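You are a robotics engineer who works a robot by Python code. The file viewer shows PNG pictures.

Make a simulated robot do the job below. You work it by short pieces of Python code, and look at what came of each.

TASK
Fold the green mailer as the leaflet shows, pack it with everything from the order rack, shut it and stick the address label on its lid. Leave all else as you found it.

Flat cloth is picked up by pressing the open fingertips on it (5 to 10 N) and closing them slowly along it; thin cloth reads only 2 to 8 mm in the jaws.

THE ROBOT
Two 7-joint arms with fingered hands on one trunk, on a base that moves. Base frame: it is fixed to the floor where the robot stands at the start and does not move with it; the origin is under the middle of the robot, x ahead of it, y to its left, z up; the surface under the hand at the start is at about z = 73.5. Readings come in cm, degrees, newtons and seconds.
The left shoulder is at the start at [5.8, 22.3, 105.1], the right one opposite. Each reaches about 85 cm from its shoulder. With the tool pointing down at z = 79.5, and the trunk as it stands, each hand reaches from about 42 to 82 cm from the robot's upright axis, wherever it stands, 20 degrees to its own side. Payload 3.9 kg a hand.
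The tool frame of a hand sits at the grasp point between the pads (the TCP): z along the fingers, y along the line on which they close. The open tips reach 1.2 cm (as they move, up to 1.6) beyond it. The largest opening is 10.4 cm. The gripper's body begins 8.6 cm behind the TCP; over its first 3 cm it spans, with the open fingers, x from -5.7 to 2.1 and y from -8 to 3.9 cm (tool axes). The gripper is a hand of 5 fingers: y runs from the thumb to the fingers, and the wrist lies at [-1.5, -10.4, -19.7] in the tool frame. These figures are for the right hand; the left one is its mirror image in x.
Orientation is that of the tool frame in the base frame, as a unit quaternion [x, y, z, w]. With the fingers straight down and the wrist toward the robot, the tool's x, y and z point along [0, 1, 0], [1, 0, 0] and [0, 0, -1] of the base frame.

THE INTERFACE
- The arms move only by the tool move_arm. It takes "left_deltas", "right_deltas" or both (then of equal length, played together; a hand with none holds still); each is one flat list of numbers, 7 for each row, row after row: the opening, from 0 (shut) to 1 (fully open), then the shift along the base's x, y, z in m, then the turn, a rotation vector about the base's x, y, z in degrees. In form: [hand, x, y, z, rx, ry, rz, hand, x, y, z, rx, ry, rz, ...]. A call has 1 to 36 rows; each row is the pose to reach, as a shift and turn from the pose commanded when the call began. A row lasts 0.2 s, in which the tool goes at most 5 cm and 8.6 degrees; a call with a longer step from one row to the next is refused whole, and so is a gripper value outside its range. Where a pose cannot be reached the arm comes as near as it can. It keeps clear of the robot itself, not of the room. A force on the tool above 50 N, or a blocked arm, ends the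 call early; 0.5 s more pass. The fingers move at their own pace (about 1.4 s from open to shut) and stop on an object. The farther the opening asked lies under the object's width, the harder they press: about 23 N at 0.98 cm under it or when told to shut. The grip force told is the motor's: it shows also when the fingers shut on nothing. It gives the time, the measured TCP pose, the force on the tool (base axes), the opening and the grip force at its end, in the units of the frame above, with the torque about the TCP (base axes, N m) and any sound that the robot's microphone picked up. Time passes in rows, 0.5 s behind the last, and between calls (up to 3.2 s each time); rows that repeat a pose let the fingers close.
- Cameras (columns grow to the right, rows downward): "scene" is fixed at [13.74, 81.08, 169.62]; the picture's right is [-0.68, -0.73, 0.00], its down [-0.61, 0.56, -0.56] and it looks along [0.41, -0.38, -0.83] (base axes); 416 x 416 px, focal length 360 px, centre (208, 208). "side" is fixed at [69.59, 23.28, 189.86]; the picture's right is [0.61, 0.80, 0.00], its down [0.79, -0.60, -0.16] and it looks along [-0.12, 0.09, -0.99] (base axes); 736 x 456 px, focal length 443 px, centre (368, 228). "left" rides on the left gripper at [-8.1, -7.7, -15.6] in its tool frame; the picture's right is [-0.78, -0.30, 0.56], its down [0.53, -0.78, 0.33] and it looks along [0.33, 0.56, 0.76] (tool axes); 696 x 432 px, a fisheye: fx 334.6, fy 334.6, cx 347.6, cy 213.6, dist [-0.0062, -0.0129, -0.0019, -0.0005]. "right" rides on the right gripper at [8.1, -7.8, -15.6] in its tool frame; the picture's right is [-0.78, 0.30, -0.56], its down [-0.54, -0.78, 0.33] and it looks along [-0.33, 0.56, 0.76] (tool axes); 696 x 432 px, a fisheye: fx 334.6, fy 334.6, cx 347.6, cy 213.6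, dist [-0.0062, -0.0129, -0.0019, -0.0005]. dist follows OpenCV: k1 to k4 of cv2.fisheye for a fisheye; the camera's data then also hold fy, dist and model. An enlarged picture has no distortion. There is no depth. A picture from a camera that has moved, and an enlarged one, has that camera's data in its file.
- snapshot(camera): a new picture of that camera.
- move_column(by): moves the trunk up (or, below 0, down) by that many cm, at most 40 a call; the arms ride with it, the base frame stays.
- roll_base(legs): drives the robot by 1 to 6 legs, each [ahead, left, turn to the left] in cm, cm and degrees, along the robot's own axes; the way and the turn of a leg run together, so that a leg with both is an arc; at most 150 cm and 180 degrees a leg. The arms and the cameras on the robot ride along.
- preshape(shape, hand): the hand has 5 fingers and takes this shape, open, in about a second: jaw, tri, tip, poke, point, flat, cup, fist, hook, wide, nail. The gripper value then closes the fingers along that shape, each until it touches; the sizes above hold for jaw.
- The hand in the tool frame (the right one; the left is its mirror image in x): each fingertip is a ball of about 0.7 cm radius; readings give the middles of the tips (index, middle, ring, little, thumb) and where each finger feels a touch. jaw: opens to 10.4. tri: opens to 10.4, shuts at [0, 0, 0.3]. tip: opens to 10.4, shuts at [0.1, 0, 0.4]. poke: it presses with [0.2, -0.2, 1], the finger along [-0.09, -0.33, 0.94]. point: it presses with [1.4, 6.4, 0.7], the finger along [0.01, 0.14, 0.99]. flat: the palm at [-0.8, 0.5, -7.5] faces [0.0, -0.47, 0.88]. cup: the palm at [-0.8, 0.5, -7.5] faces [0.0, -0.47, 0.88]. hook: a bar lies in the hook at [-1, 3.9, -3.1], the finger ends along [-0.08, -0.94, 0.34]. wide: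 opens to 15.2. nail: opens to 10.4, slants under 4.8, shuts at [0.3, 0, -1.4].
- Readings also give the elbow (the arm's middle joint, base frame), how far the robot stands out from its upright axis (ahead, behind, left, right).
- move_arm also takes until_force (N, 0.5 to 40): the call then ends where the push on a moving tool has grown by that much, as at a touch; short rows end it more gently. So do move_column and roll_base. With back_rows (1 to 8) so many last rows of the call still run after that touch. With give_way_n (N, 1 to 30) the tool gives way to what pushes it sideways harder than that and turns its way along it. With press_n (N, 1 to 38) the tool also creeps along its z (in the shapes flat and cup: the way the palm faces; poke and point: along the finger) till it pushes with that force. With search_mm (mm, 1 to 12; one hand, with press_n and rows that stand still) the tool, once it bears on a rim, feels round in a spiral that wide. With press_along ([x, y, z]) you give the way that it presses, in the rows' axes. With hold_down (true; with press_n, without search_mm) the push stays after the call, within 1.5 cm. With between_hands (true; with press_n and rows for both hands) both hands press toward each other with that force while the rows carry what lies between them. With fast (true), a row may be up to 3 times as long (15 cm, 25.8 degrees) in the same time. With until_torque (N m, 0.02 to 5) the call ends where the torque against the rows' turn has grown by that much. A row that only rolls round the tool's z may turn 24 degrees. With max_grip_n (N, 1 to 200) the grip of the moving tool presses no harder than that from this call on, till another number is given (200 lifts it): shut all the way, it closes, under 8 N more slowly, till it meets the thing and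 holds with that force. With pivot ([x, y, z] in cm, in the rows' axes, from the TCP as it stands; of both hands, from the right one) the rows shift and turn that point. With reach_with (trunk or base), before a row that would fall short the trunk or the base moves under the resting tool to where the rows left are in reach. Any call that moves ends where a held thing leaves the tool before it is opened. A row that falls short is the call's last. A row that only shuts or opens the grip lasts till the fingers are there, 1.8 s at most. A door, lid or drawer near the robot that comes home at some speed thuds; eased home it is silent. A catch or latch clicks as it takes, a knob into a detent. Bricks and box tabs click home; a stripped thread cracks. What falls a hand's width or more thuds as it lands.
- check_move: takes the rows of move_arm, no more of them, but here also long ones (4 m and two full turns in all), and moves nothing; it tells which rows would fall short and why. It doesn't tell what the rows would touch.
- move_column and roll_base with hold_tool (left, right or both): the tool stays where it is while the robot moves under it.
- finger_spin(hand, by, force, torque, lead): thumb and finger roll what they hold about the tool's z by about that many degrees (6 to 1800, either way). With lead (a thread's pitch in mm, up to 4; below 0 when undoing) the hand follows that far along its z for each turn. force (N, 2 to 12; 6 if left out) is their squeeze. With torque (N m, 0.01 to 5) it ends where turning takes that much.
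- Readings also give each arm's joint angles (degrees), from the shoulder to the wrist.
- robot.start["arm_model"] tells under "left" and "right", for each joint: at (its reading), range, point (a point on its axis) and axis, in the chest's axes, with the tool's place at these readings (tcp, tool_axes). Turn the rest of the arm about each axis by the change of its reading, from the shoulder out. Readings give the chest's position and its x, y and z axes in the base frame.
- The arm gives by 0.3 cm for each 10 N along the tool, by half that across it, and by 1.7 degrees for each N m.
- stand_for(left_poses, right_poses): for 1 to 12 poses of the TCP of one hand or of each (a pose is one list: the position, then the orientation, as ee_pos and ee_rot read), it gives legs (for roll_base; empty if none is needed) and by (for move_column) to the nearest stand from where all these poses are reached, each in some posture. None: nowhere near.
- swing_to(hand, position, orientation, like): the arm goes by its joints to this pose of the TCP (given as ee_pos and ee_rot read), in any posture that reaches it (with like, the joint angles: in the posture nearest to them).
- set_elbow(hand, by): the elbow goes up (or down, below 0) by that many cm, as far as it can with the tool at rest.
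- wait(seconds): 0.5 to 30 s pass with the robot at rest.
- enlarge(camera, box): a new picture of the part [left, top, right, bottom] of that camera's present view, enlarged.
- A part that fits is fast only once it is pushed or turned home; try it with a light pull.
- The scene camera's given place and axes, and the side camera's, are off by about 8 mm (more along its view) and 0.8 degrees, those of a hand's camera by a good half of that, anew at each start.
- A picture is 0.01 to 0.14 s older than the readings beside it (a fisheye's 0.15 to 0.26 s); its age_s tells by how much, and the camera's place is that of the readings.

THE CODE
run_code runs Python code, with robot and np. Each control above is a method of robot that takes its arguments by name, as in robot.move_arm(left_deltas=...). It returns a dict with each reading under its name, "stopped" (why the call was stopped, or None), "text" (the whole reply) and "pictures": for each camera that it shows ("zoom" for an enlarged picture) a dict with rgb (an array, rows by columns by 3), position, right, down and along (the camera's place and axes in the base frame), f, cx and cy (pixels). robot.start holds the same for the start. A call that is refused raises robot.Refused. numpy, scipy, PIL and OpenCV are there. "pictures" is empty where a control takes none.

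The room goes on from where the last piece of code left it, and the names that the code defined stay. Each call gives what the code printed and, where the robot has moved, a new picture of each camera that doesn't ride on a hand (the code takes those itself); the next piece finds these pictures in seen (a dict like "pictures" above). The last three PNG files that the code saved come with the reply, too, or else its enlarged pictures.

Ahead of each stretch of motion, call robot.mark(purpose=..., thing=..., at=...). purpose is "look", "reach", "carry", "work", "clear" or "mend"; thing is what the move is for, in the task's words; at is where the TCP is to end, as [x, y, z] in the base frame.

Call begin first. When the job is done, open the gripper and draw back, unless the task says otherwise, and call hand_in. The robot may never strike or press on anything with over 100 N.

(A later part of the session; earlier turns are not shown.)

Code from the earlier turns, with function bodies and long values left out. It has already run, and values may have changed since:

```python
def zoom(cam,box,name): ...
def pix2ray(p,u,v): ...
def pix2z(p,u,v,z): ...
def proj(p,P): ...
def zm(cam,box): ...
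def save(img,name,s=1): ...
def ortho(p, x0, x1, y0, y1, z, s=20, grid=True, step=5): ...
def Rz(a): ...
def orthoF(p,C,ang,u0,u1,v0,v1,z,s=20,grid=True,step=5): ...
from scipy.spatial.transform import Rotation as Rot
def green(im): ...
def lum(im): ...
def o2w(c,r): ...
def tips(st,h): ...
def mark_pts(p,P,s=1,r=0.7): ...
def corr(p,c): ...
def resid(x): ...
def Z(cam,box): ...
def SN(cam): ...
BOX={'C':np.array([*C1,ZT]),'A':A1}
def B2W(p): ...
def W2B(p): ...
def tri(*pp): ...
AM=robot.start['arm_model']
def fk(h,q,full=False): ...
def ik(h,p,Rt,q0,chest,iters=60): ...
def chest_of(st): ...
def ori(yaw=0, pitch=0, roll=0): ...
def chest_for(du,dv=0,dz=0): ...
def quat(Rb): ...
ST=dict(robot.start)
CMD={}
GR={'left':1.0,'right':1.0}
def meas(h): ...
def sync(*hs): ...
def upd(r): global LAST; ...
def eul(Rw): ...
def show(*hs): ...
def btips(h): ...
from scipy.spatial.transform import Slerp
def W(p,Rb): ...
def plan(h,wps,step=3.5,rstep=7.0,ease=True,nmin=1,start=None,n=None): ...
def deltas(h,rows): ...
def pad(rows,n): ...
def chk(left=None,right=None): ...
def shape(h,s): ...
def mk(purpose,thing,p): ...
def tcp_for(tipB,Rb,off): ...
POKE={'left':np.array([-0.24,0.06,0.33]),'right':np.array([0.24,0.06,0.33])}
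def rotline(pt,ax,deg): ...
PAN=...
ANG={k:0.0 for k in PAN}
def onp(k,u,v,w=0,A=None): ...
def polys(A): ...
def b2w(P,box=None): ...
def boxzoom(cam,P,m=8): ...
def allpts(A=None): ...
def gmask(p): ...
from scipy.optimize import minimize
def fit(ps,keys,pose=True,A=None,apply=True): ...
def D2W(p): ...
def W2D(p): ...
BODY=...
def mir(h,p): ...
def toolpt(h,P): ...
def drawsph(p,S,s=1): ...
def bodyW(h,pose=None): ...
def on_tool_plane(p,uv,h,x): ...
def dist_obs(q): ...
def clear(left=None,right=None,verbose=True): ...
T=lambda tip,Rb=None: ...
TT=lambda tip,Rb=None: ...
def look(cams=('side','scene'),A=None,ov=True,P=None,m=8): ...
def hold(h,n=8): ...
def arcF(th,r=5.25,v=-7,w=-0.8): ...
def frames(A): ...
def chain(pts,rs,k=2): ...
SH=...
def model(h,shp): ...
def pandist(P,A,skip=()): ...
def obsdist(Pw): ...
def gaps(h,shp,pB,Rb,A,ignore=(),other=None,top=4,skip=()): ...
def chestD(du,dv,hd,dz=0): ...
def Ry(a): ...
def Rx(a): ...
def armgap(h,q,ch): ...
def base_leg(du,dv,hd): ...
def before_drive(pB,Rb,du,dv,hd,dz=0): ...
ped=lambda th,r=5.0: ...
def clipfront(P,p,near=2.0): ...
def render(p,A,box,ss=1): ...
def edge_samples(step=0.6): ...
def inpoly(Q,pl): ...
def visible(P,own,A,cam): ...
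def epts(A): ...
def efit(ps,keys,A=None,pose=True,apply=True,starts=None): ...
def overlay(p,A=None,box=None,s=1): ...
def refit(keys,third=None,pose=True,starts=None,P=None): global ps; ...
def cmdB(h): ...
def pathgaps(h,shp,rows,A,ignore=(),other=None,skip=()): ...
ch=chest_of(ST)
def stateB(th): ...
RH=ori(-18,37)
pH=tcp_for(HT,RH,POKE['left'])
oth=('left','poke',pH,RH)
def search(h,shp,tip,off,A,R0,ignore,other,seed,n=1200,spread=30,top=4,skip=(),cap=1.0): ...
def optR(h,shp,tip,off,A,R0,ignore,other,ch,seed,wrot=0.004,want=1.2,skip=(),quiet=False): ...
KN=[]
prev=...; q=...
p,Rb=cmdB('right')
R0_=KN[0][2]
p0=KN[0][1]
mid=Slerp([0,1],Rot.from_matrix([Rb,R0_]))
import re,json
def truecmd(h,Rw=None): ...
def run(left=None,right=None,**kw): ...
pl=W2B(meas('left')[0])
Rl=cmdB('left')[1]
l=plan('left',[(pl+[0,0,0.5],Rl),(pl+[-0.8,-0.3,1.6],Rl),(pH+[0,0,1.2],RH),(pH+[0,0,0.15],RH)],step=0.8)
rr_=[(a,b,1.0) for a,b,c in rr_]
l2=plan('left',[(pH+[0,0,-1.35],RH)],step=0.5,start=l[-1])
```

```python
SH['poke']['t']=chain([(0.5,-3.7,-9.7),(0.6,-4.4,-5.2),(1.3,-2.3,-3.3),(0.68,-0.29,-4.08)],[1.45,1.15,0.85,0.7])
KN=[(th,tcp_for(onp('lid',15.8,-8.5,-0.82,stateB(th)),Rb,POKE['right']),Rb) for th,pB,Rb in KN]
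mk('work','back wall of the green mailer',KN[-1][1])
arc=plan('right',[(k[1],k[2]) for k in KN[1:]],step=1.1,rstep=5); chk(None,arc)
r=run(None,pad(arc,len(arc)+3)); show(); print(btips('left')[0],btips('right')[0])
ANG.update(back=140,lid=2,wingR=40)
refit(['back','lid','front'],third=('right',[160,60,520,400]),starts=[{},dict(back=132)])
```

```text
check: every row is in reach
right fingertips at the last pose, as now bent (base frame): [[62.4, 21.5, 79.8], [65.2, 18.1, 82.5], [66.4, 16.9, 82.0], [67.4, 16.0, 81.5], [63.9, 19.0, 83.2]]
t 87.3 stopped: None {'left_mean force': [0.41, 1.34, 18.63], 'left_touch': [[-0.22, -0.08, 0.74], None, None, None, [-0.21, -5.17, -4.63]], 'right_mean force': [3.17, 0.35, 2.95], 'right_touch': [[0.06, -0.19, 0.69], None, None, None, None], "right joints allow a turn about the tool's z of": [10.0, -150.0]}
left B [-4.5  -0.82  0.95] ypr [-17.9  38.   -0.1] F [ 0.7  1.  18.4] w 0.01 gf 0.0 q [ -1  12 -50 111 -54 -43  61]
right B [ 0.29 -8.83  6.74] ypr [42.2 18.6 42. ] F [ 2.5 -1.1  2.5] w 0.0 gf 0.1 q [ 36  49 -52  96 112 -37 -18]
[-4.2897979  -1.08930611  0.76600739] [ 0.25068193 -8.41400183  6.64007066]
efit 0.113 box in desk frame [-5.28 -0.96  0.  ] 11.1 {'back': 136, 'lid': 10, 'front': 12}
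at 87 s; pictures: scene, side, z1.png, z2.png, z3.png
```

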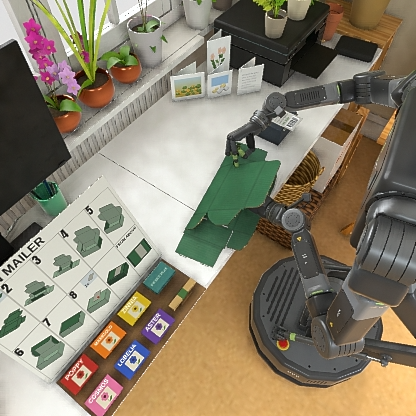

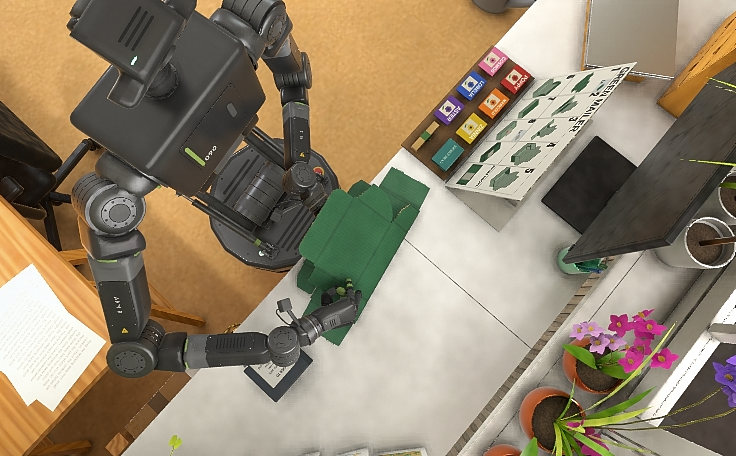

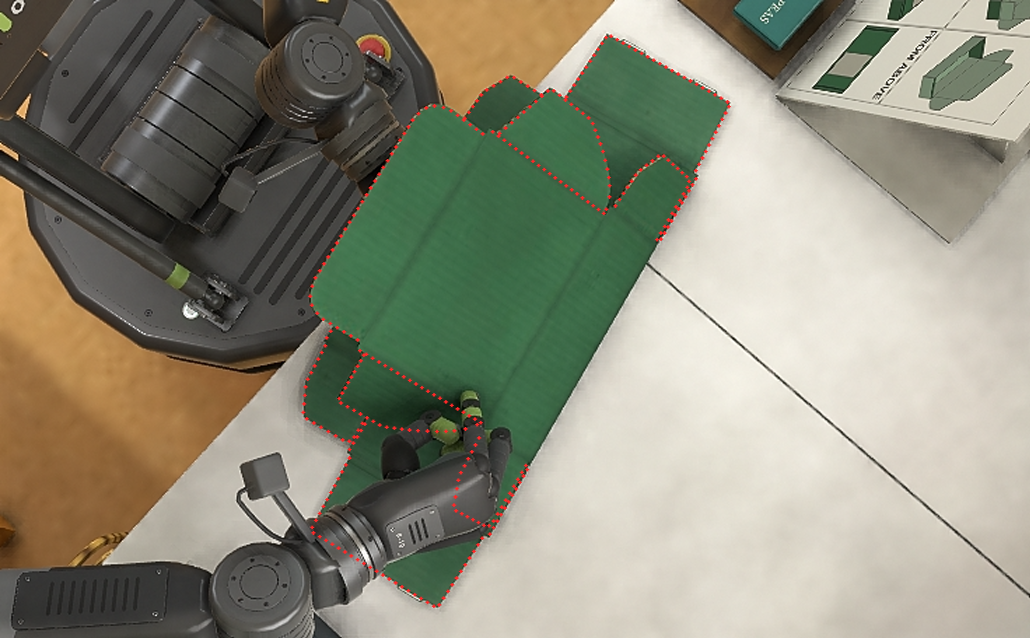

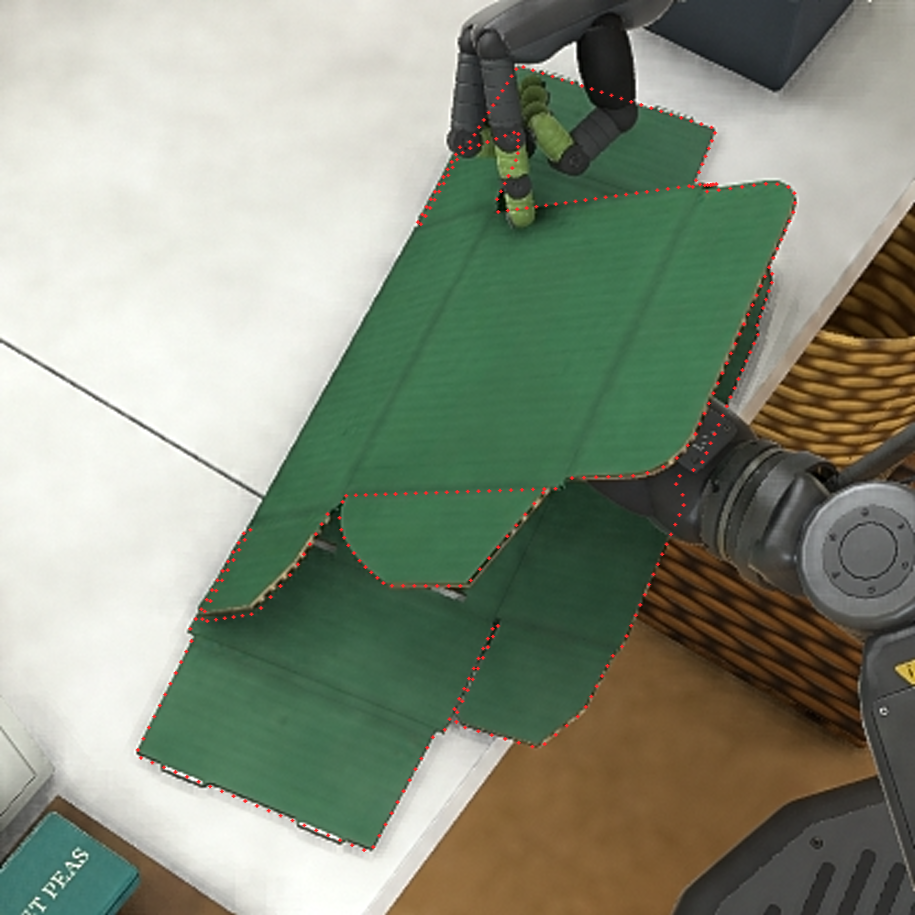

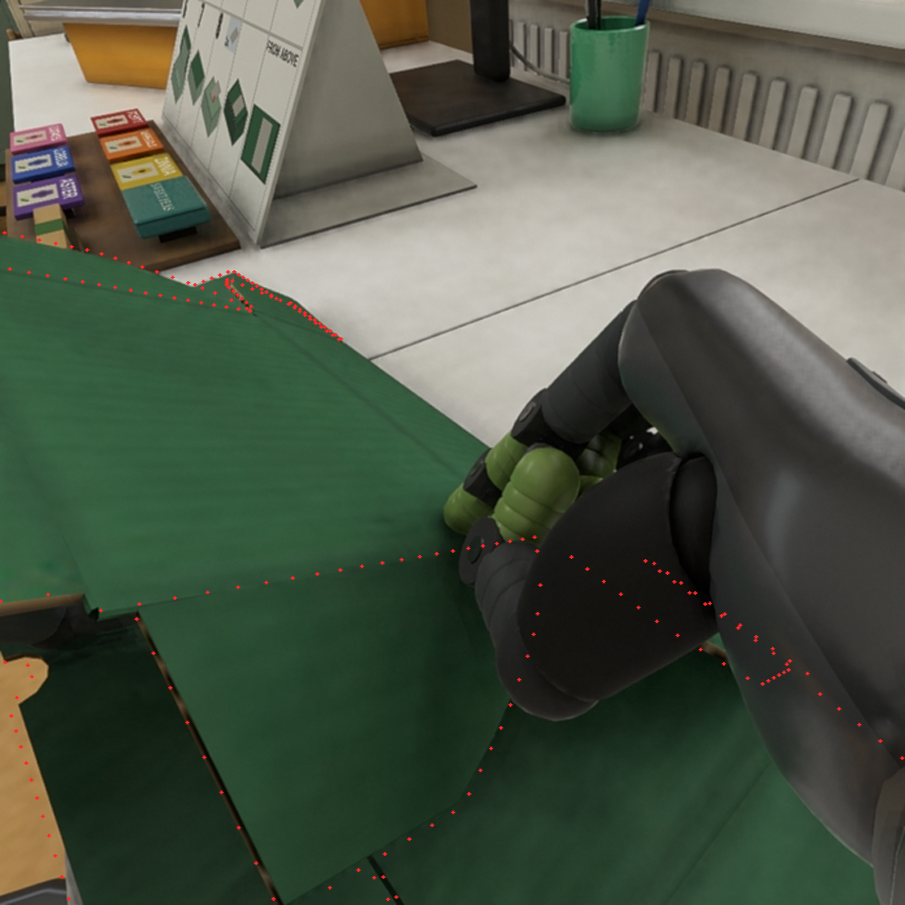

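```python
Rb=KN[-1][2]
def wallpt(th,r,v=-8.5): return onp('back',6.68+r,v,-0.82,{'back':th})
pW=tcp_for(wallpt(146,5.9),Rb,POKE['right']); print(gaps('right','poke',pW,Rb,dict(ANG,back=142,lid=0),('i6','i5','i4'),oth))
mk('work','back wall of the green mailer',pW)
rows=plan('right',[(tcp_for(wallpt(143,7.3),Rb,POKE['right']),Rb),(pW,Rb)],step=0.8)
r=run(None,pad(rows,len(rows)+2)); show(); print(btips('right')[0])
ANG.update(back=141,lid=1); refit(['back','lid'])
wps=[(tcp_for(wallpt(th,5.9),R_,POKE['right']),R_) for th,R_ in ((128,KN[-2][2]),(110,KN[-3][2]),(92,KN[-3][2]),(76,KN[-3][2]))]
rows=plan('right',wps,step=1.0,rstep=5); print(pathgaps('right','poke',rows[-2:],dict(ANG,back=85,lid=0),('i6','i5'))); clear(None,rows)
```

```text
[(1.11, 'disp', 'b0'), (1.29, 'lid', 't4'), (1.32, 'wingR', 't4'), (1.49, 'earBR', 'l4')]
t 89.4 stopped: None {'left_mean force': [1.06, 0.99, 17.2], 'left_touch': [[-0.25, 0.04, 0.68], None, None, None, [-0.21, -5.19, -4.61]], 'right_mean force': [-4.86, 1.42, 18.95], 'right_touch': [[-0.13, -0.36, 0.69], None, None, None, None], "right joints allow a turn about the tool's z of": [10.0, -100.0]}
left B [-4.57 -0.78  0.92] ypr [-17.7  38.2  -0.3] F [ 0.8  0.3 17.5] w 0.01 gf 0.0 q [ -1  12 -50 110 -54 -43  61]
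right B [ 2.34 -8.48  5.21] ypr [42.6 19.  42.6] F [-4.9  2.9 19.1] w 0.0 gf 0.1 q [ 37  44 -51  88 114 -40 -23]
[ 1.85331093 -8.43365384  5.21575579]
efit 0.127 box in desk frame [-5.28 -0.97  0.  ] 11.1 {'back': 139, 'lid': 5}
[(0.31, 'wingR', 't4', 0), (0.97, 'earBR', 't3', 1), (1.08, 'back', 't4', 1), (1.19, 'lid', 't4', 0), (1.49, 'disp', 'b0', 0)]
left end q [  0.  13. -51. 109. -54. -43.  62.] elbow D [-51.  22.   8.] ikerr 0.0
right end q [ 45.  29. -42.  59. 117. -60. -26.] elbow D [-21. -39.  19.] ikerr 0.0
near: {('left', 'desk'): (2.8, 0, 9), ('right', 'disp'): (0.6, 4, 0)} arms (16.6, 0, 5, 9)
at 89 s; pictures: scene, side, z1.png, z2.png
```

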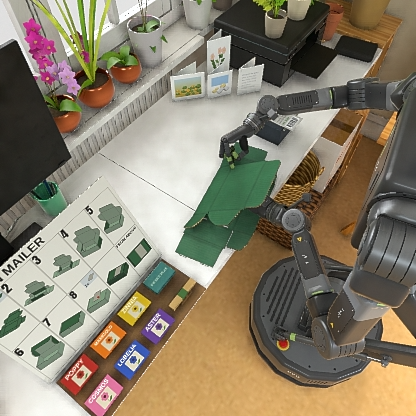

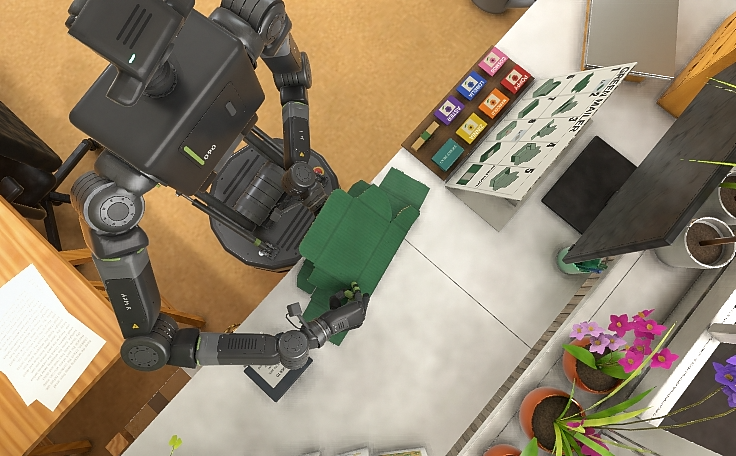

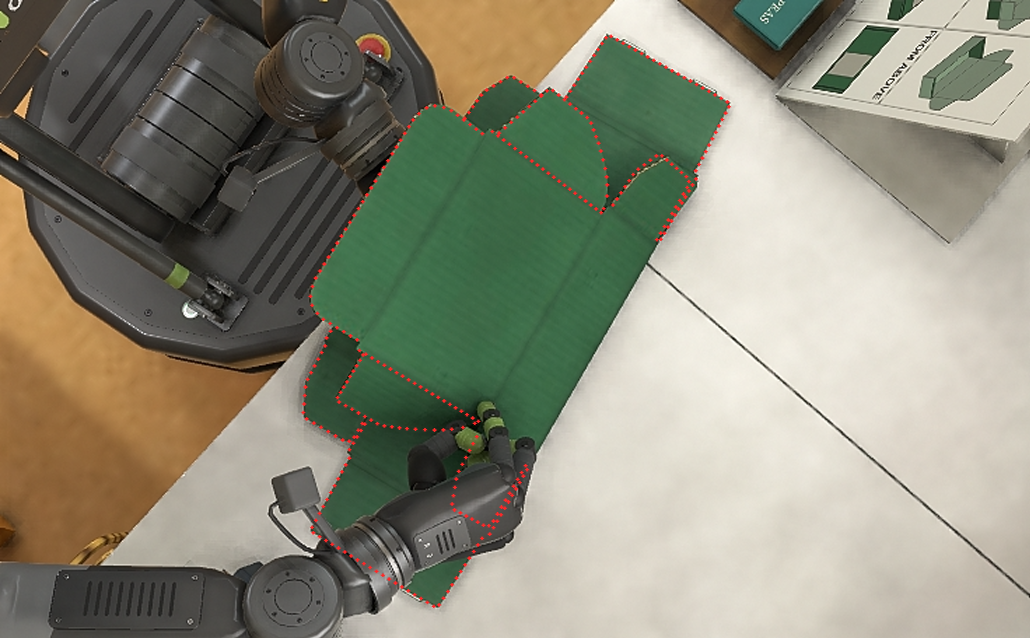

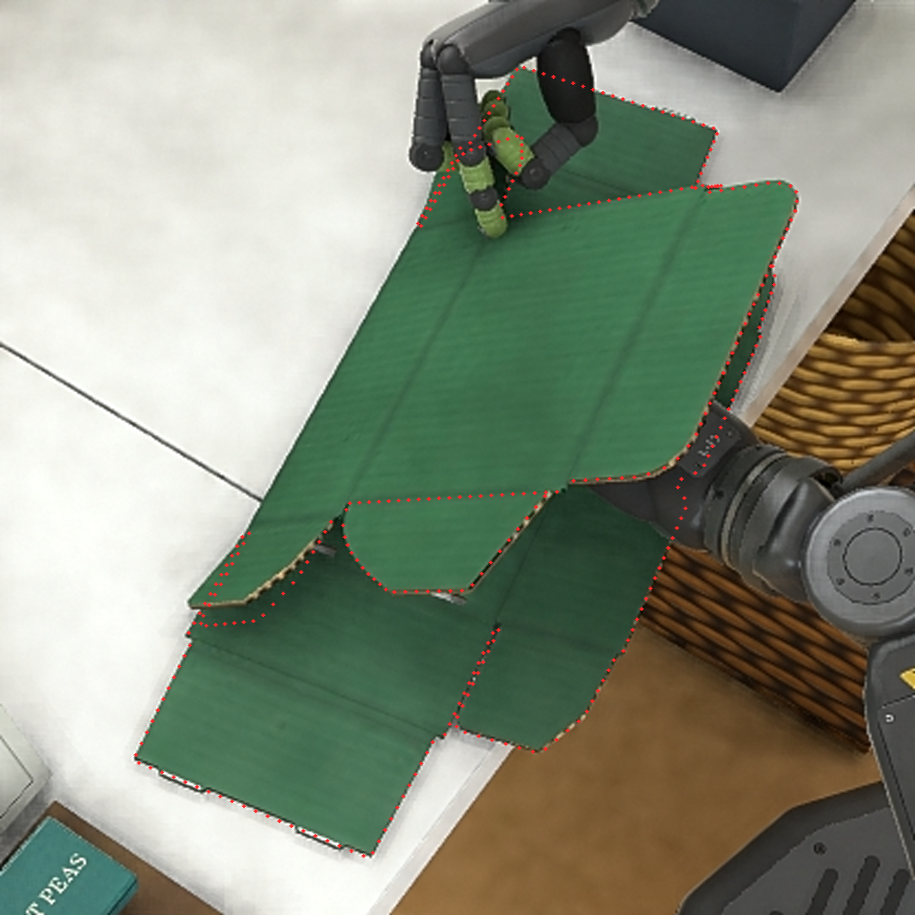

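```python
print(ST['right_ft_torque'])
lp=lambda th,r,v=-8.5,w=-0.82:onp('back',6.68+r,v,w,{'back':th})
wps=[(tcp_for(lp(137,6.8),KN[-1][2],POKE['right']),KN[-1][2])]+[(tcp_for(lp(th,r_),R_,POKE['right']),R_) for th,r_,R_ in ((124,7.6,KN[-2][2]),(108,8.2,KN[-3][2]),(92,8.6,KN[-4][2]),(76,9,KN[-4][2]))]
rows=plan('right',wps,step=1.1,rstep=5); clear(None,rows)
mk('clear','back wall of the green mailer',wps[-1][0])
r=run(None,rows); show()
ANG.update(back=88,lid=2,wingR=40)
refit(['back','lid','wingR','front','earBL','earBR'],starts=[{},dict(back=80),dict(back=96)],third=('right',[100,0,520,432]))
```

```text
[0.04, 0.13, 0.01]
left end q [  0.  13. -51. 109. -53. -43.  63.] elbow D [-51.  22.   8.] ikerr 0.0
right end q [ 48.  28. -43.  56. 118. -65. -17.] elbow D [-20. -39.  20.] ikerr 0.0
near: {('left', 'desk'): (2.8, 0, 9), ('right', 'disp'): (1.5, 0, 0)} arms (16.3, 0, 5, 9)
t 92.9 stopped: None {'left_touch': [[-0.19, -0.18, 0.57], None, None, None, [-0.13, -5.28, -4.5]], "right joints allow a turn about the tool's z of": [120.0, -30.0]}
left B [-4.53 -0.72  0.87] ypr [-17.7  38.1  -0.3] F [ 2.3  0.9 19.5] w 0.01 gf 0.0 q [ -1  12 -50 111 -54 -43  61]
right B [ 9.67 -8.95  8.59] ypr [32.6  6.4 62.4] F [ 0.5 -0.2  0.4] w 0.0 gf 0.0 q [ 51  32 -51  59 125 -60 -18]
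efit 0.113 box in desk frame [-5.29 -0.99  0.  ] 11.1 {'back': 89, 'lid': 1, 'wingR': 61, 'front': 12, 'earBL': -1, 'earBR': -2}
at 93 s; pictures: scene, side, z1.png, z2.png, z3.png
```

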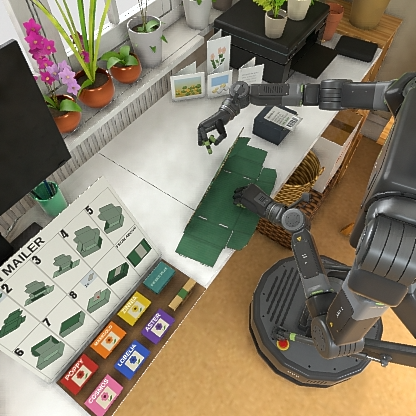

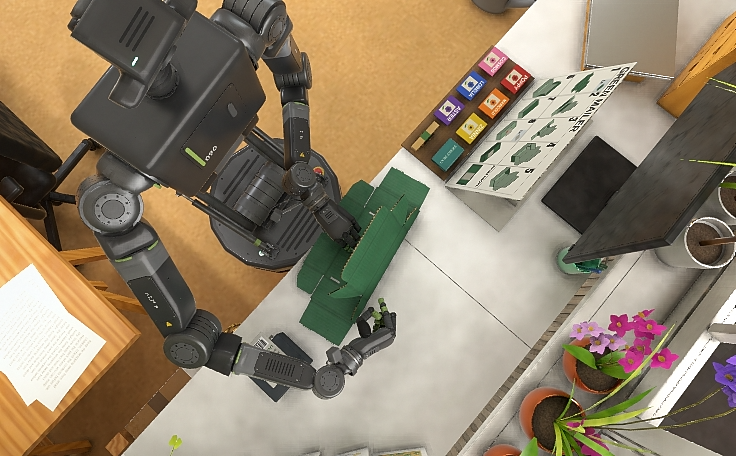

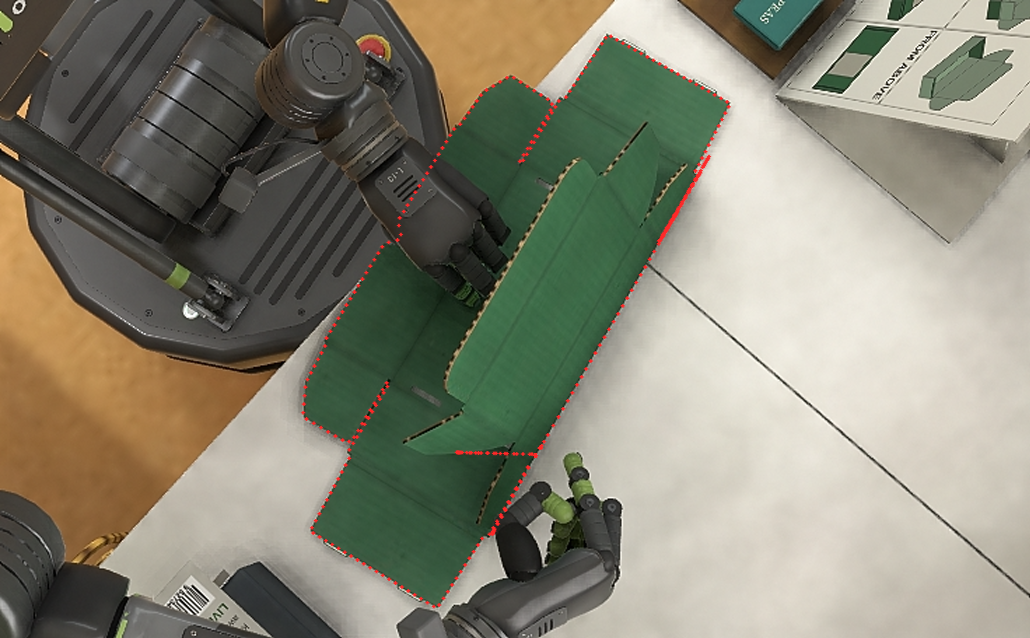

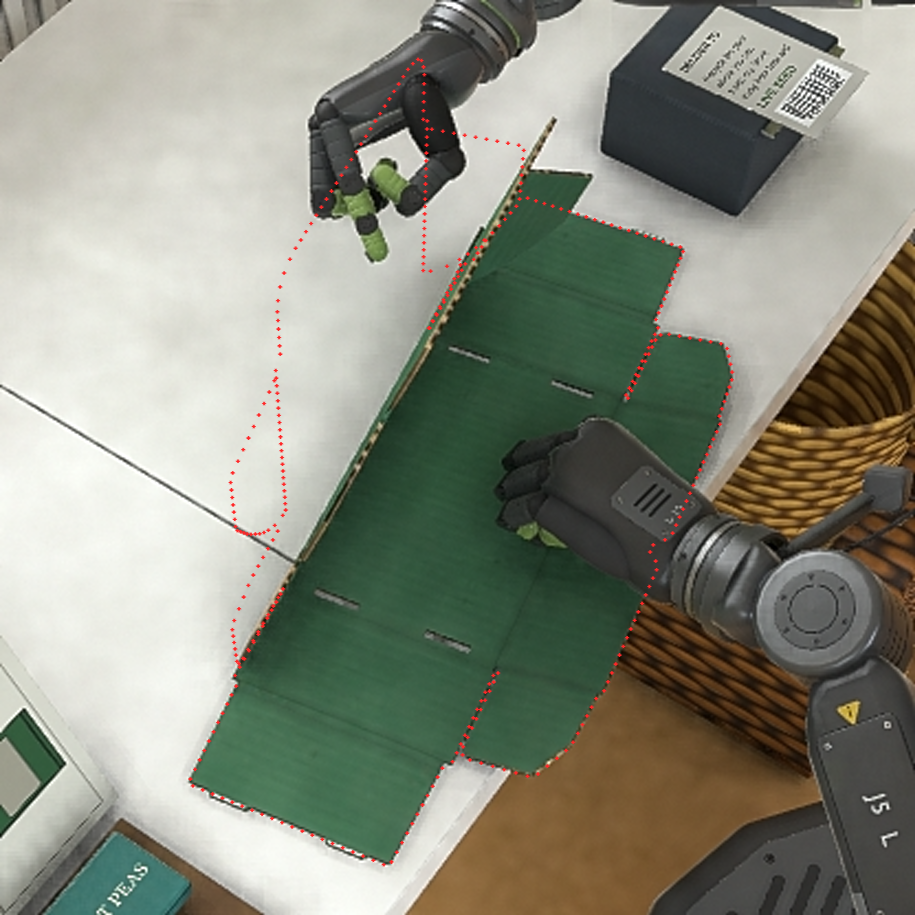

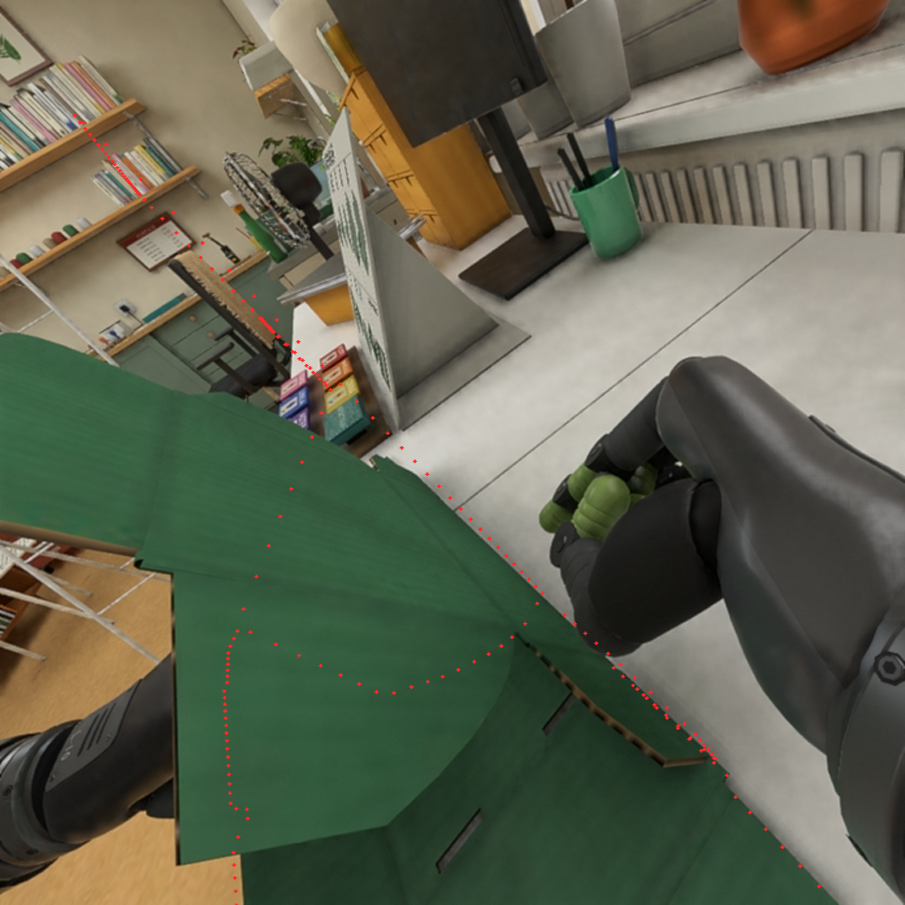

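```python
ANG.update(back=108,lid=2,wingR=40,earBL=0,earBR=0)
refit(['back','lid','wingR','front','earBL','earBR','tuck'],starts=[{},dict(back=104),dict(back=112)])
save(Z('left',[150,0,600,330])['rgb'],'z3.png',1.4)
```

```text
efit 0.095 box in desk frame [-5.3  -0.98  0.  ] 11.1 {'back': 105, 'lid': 6, 'wingR': 41, 'front': 13, 'earBL': -2, 'earBR': -2, 'tuck': -4}
at 93 s; pictures: z1.png, z2.png, z3.png
```

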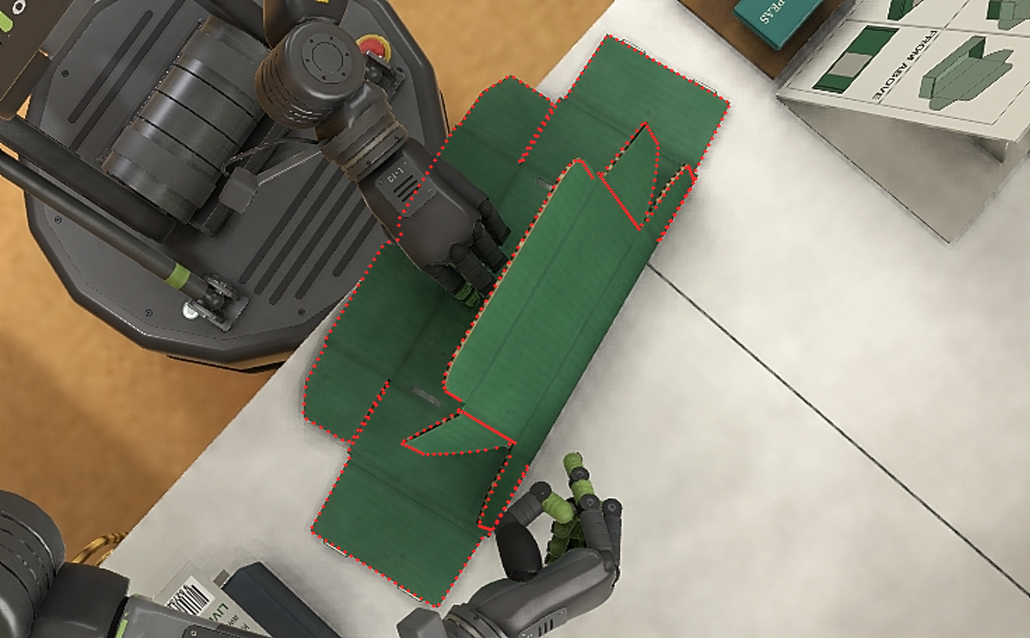

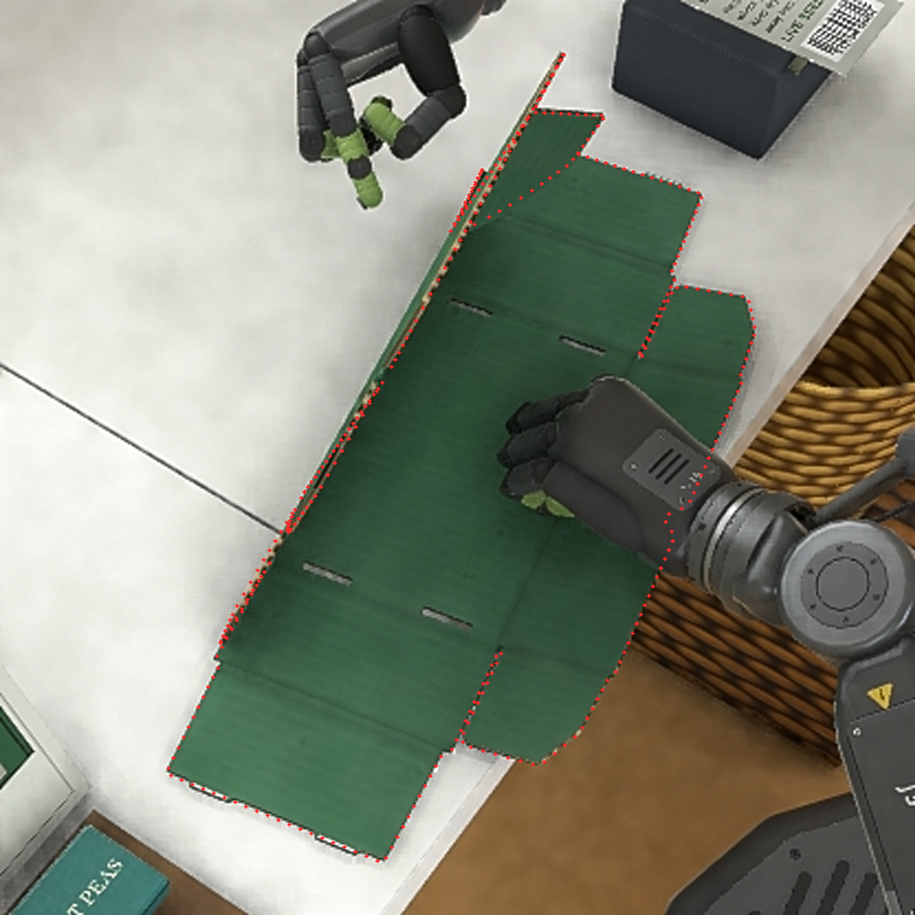

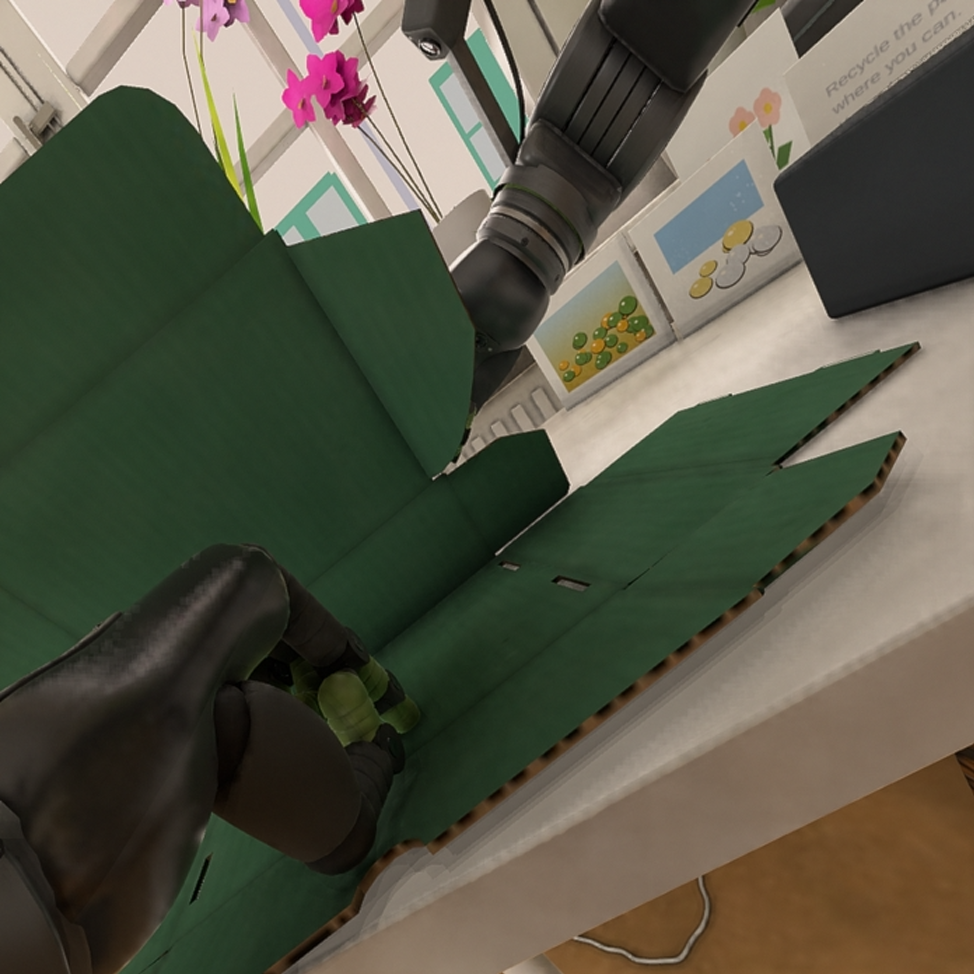

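```python
ANG.update(back=106,lid=4,tuck=0,earBL=0,earBR=0)
oth=('left','poke',W2B(meas('left')[0]),Rz(-BOX['A'])@meas('left')[1])
sts=[dict(ANG),dict(ANG,back=99,lid=2,wingR=24),dict(ANG,back=91,lid=0,wingR=8)]
Rb=ori(5,35,15); q=[30,35,-40,100,70,-40,0]; KN=[]
for A in sts:
    Rb,pB,q=optR('right','poke',onp('wingR',20.0,-14.3,0.85,A),POKE['right'],A,Rb,('i6','i5'),oth,ch,q,want=0.6,wrot=0.01); KN.append((A,pB,Rb)); print(pB)
p,Rc=cmdB('right'); p0,R0_=KN[0][1:]
mid=Slerp([0,1],Rot.from_matrix([Rc,R0_]))
rr_=plan('right',[([9,-16,13],mid(0.15).as_matrix()),([3,-21,15],mid(0.55).as_matrix()),(p0+[-3,-4.5,1],mid(0.95).as_matrix()),(p0+[-2,0.2,0],R0_),(p0,R0_)],step=2,rstep=7)
print(len(rr_),pathgaps('right','poke',rr_[:-2],ANG,(),oth)); clear(None,rr_)
push=plan('right',[(k[1],k[2]) for k in KN[1:]],step=0.8,start=rr_[-1]); chk(None,rr_+push)
```

```text
ypr [ 4. 29. 21.] rot 9.0 [(-0.69, 'wingR', 'i3'), (3.16, 'lid', 'i2'), (4.1, 'tuck', 'i1')] [-2, 29, -17, 133, 6, -51, 45] 0.0 (12.5, 'disp')
[ -1.04910245 -12.9718753   11.66786771]
  ypr [ 2. 22. 25.] rot 7.0 [(-0.69, 'wingR', 'i3'), (3.78, 'lid', 'i4'), (4.92, 'tuck', 'i2')] [8, 32, -16, 129, 20, -58, 46] 0.0 (12.0, 'disp')
[  1.59889953 -13.90033597  12.86552393]
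  ypr [ 3. 38. 26.] rot 15.0 [(0.12, 'wingR', 'i4'), (4.19, 'lid', 'i4'), (5.66, 'tuck', 'i2')] [3, 25, -15, 124, 4, -41, 47] 0.0 (9.5, 'disp')
[  4.73655991 -14.46563607  13.48951938]
18 [(-0.19, 'wingR', 'm2', 15), (4.57, 'lid', 'i2', 15), (4.86, 'disp', 'b0', 0), (4.89, 'back', 'i6', 0), (5.11, 'earBR', 'i6', 0)]
left end q [  1.  14. -52. 109. -54. -44.  64.] elbow D [-51.  23.   8.] ikerr 0.0
right end q [ 10.  48. -36. 133.  -5. -50.  75.] elbow D [-36. -50.  18.] ikerr 0.0
near: {('left', 'desk'): (2.8, 0, 9)} arms (14.0, 15, 8, 8)
check: every row is in reach
right fingertips at the last pose, as now bent (base frame): [[69.1, 18.2, 86.9], [67.2, 14.4, 89.8], [67.3, 12.6, 89.5], [67.4, 11.3, 89.3], [67.0, 16.0, 90.0]]
at 93 s; pictures: scene, side
```

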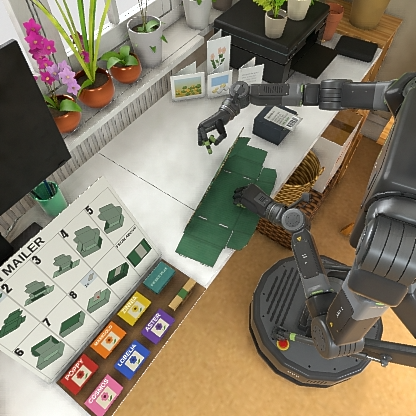

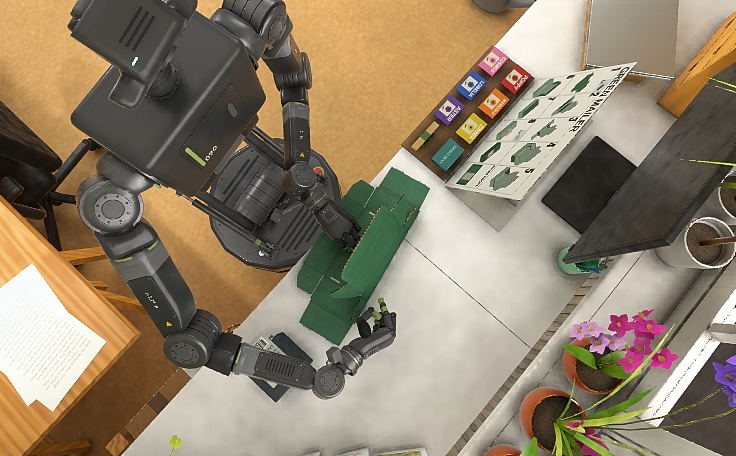

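```python
for R0 in (ori(0,65,20),ori(-10,60,45),ori(10,75,0)):
    Rb=R0; q=[0,25,-15,125,0,-30,45]; print('start')
    for A in sts:
        Rb,pB,q=optR('right','poke',onp('wingR',20.0,-14.3,0.85,A),POKE['right'],A,Rb,('i6','i5'),oth,ch,q,want=0.4,wrot=0.01)
```

```text
start
  ypr [ 1. 67. 29.] rot 9.0 [(0.13, 'wingR', 'm2'), (2.47, 'other', 'b8'), (4.38, 'lid', 'i4')] [-21, -15, -1, 117, -31, 12, 46] 0.0 (7.3, 'desk')
  ypr [ 1. 67. 29.] rot 0.0 [(0.54, 'wingR', 'i4'), (4.15, 'other', 'b0'), (4.48, 'lid', 'i4')] [-16, -13, -1, 116, -29, 7, 47] 0.0 (6.7, 'desk')
  ypr [ 1. 67. 29.] rot 0.0 [(0.95, 'wingR', 'i4'), (4.46, 'lid', 'i4'), (5.81, 'earFR', 'b0')] [-10, -11, 0, 113, -29, 4, 47] 0.0 (6.3, 'desk')
start
  ypr [ 3. 71. 39.] rot 12.0 [(0.07, 'wingR', 'i4'), (2.44, 'other', 'b0'), (4.61, 'lid', 'i4')] [-21, -15, -1, 114, -13, 15, 39] 0.0 (6.2, 'desk')
  ypr [ 3. 71. 39.] rot 0.0 [(0.53, 'wingR', 'i4'), (3.62, 'other', 'b0'), (4.72, 'lid', 'i4')] [-16, -14, -1, 113, -12, 11, 39] 0.0 (5.5, 'desk')
  ypr [ 3. 71. 39.] rot 0.0 [(0.99, 'wingR', 'i4'), (4.54, 'earFR', 'b0'), (4.7, 'lid', 'i4')] [-10, -13, 0, 110, -11, 8, 38] 0.0 (4.9, 'desk')
start
  ypr [15. 75. -5.] rot 7.0 [(0.36, 'wingR', 'm2'), (2.46, 'other', 'b8'), (3.53, 'desk', 'b0')] [-17, 5, -2, 111, -32, 27, 33] 0.0 (3.5, 'desk')
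  ypr [15. 74. -5.] rot 0.0 [(1.0, 'wingR', 'i4'), (3.54, 'desk', 'b0'), (4.24, 'other', 'b8')] [-12, 7, -3, 110, -31, 23, 35] 0.0 (3.5, 'desk')
  ypr [11. 74. -5.] rot 4.0 [(1.26, 'wingR', 'i4'), (3.5, 'disp', 'b0'), (4.08, 'lid', 'i4')] [-7, 5, -3, 108, -32, 18, 34] 0.0 (3.5, 'disp')
at 93 s; pictures: none, as the robot has not moved
```

```python
R0_=ori(3,40,25); PK=POKE['right']
wp=lambda A,R_=R0_:tcp_for(onp('wingR',20.0,-14.2,0.85,A),R_,PK)
p0=wp(sts[0]); mid=Slerp([0,1],Rot.from_matrix([Rc,R0_]))
rr_=plan('right',[([9,-16,13],mid(0.15).as_matrix()),([2,-21,15],mid(0.55).as_matrix()),(p0+[-4.5,-4.5,1],mid(0.95).as_matrix()),(p0+[-3,0.3,0],R0_),(p0+[-0.6,0.3,0],R0_)],step=2,rstep=7)
print(pathgaps('right','poke',rr_[:-1],ANG,(),oth))
push=plan('right',[(wp(sts[1]),R0_),(wp(sts[2]),R0_)],step=0.8,start=rr_[-1])
if 'every row' in chk(None,rr_+push):
    mk('mend','lid wing of the green mailer: flatten it',wp(sts[2]))
    r=run(None,rr_+push); show()
    ANG.update(back=91,lid=0,wingR=10)
    refit(['back','lid','wingR'],starts=[{},dict(back=85,wingR=28),dict(back=98,wingR=-5),dict(back=92,lid=-6,wingR=20)],third=('left',[150,0,600,330]))
```

```text
[(-0.4, 'wingR', 'm2', 17), (4.57, 'lid', 'i2', 17), (4.81, 'disp', 'b0', 0), (4.9, 'back', 'i6', 0), (5.11, 'earBR', 'i6', 0)]
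check: every row is in reach
right fingertips at the last pose, as now bent (base frame): [[69.1, 18.3, 86.9], [67.0, 14.5, 89.7], [67.0, 12.7, 89.4], [67.0, 11.4, 89.2], [66.8, 16.1, 89.9]]
t 100.1 stopped: None {'left_touch': [[-0.36, 0.04, 0.78], None, None, None, [-0.05, -5.22, -4.59]], "right joints allow a turn about the tool's z of": [20.0, -310.0]}
left B [-4.55 -0.81  1.  ] ypr [-17.7  38.2  -0.3] F [-0.2 -0.9 17.9] w 0.01 gf 0.0 q [ -1  12 -50 110 -54 -43  61]
right B [  4.65 -14.42  13.42] ypr [ 3.2 40.  25. ] F [-0.3 -0.5 -0.4] w 0.0 gf 0.1 q [  0  15  -9 124   7 -39  34]
efit 0.111 box in desk frame [-5.3  -0.96  0.  ] 11.2 {'back': 83, 'lid': -1, 'wingR': 32}
at 100 s; pictures: scene, side, z1.png, z2.png, z3.png
```

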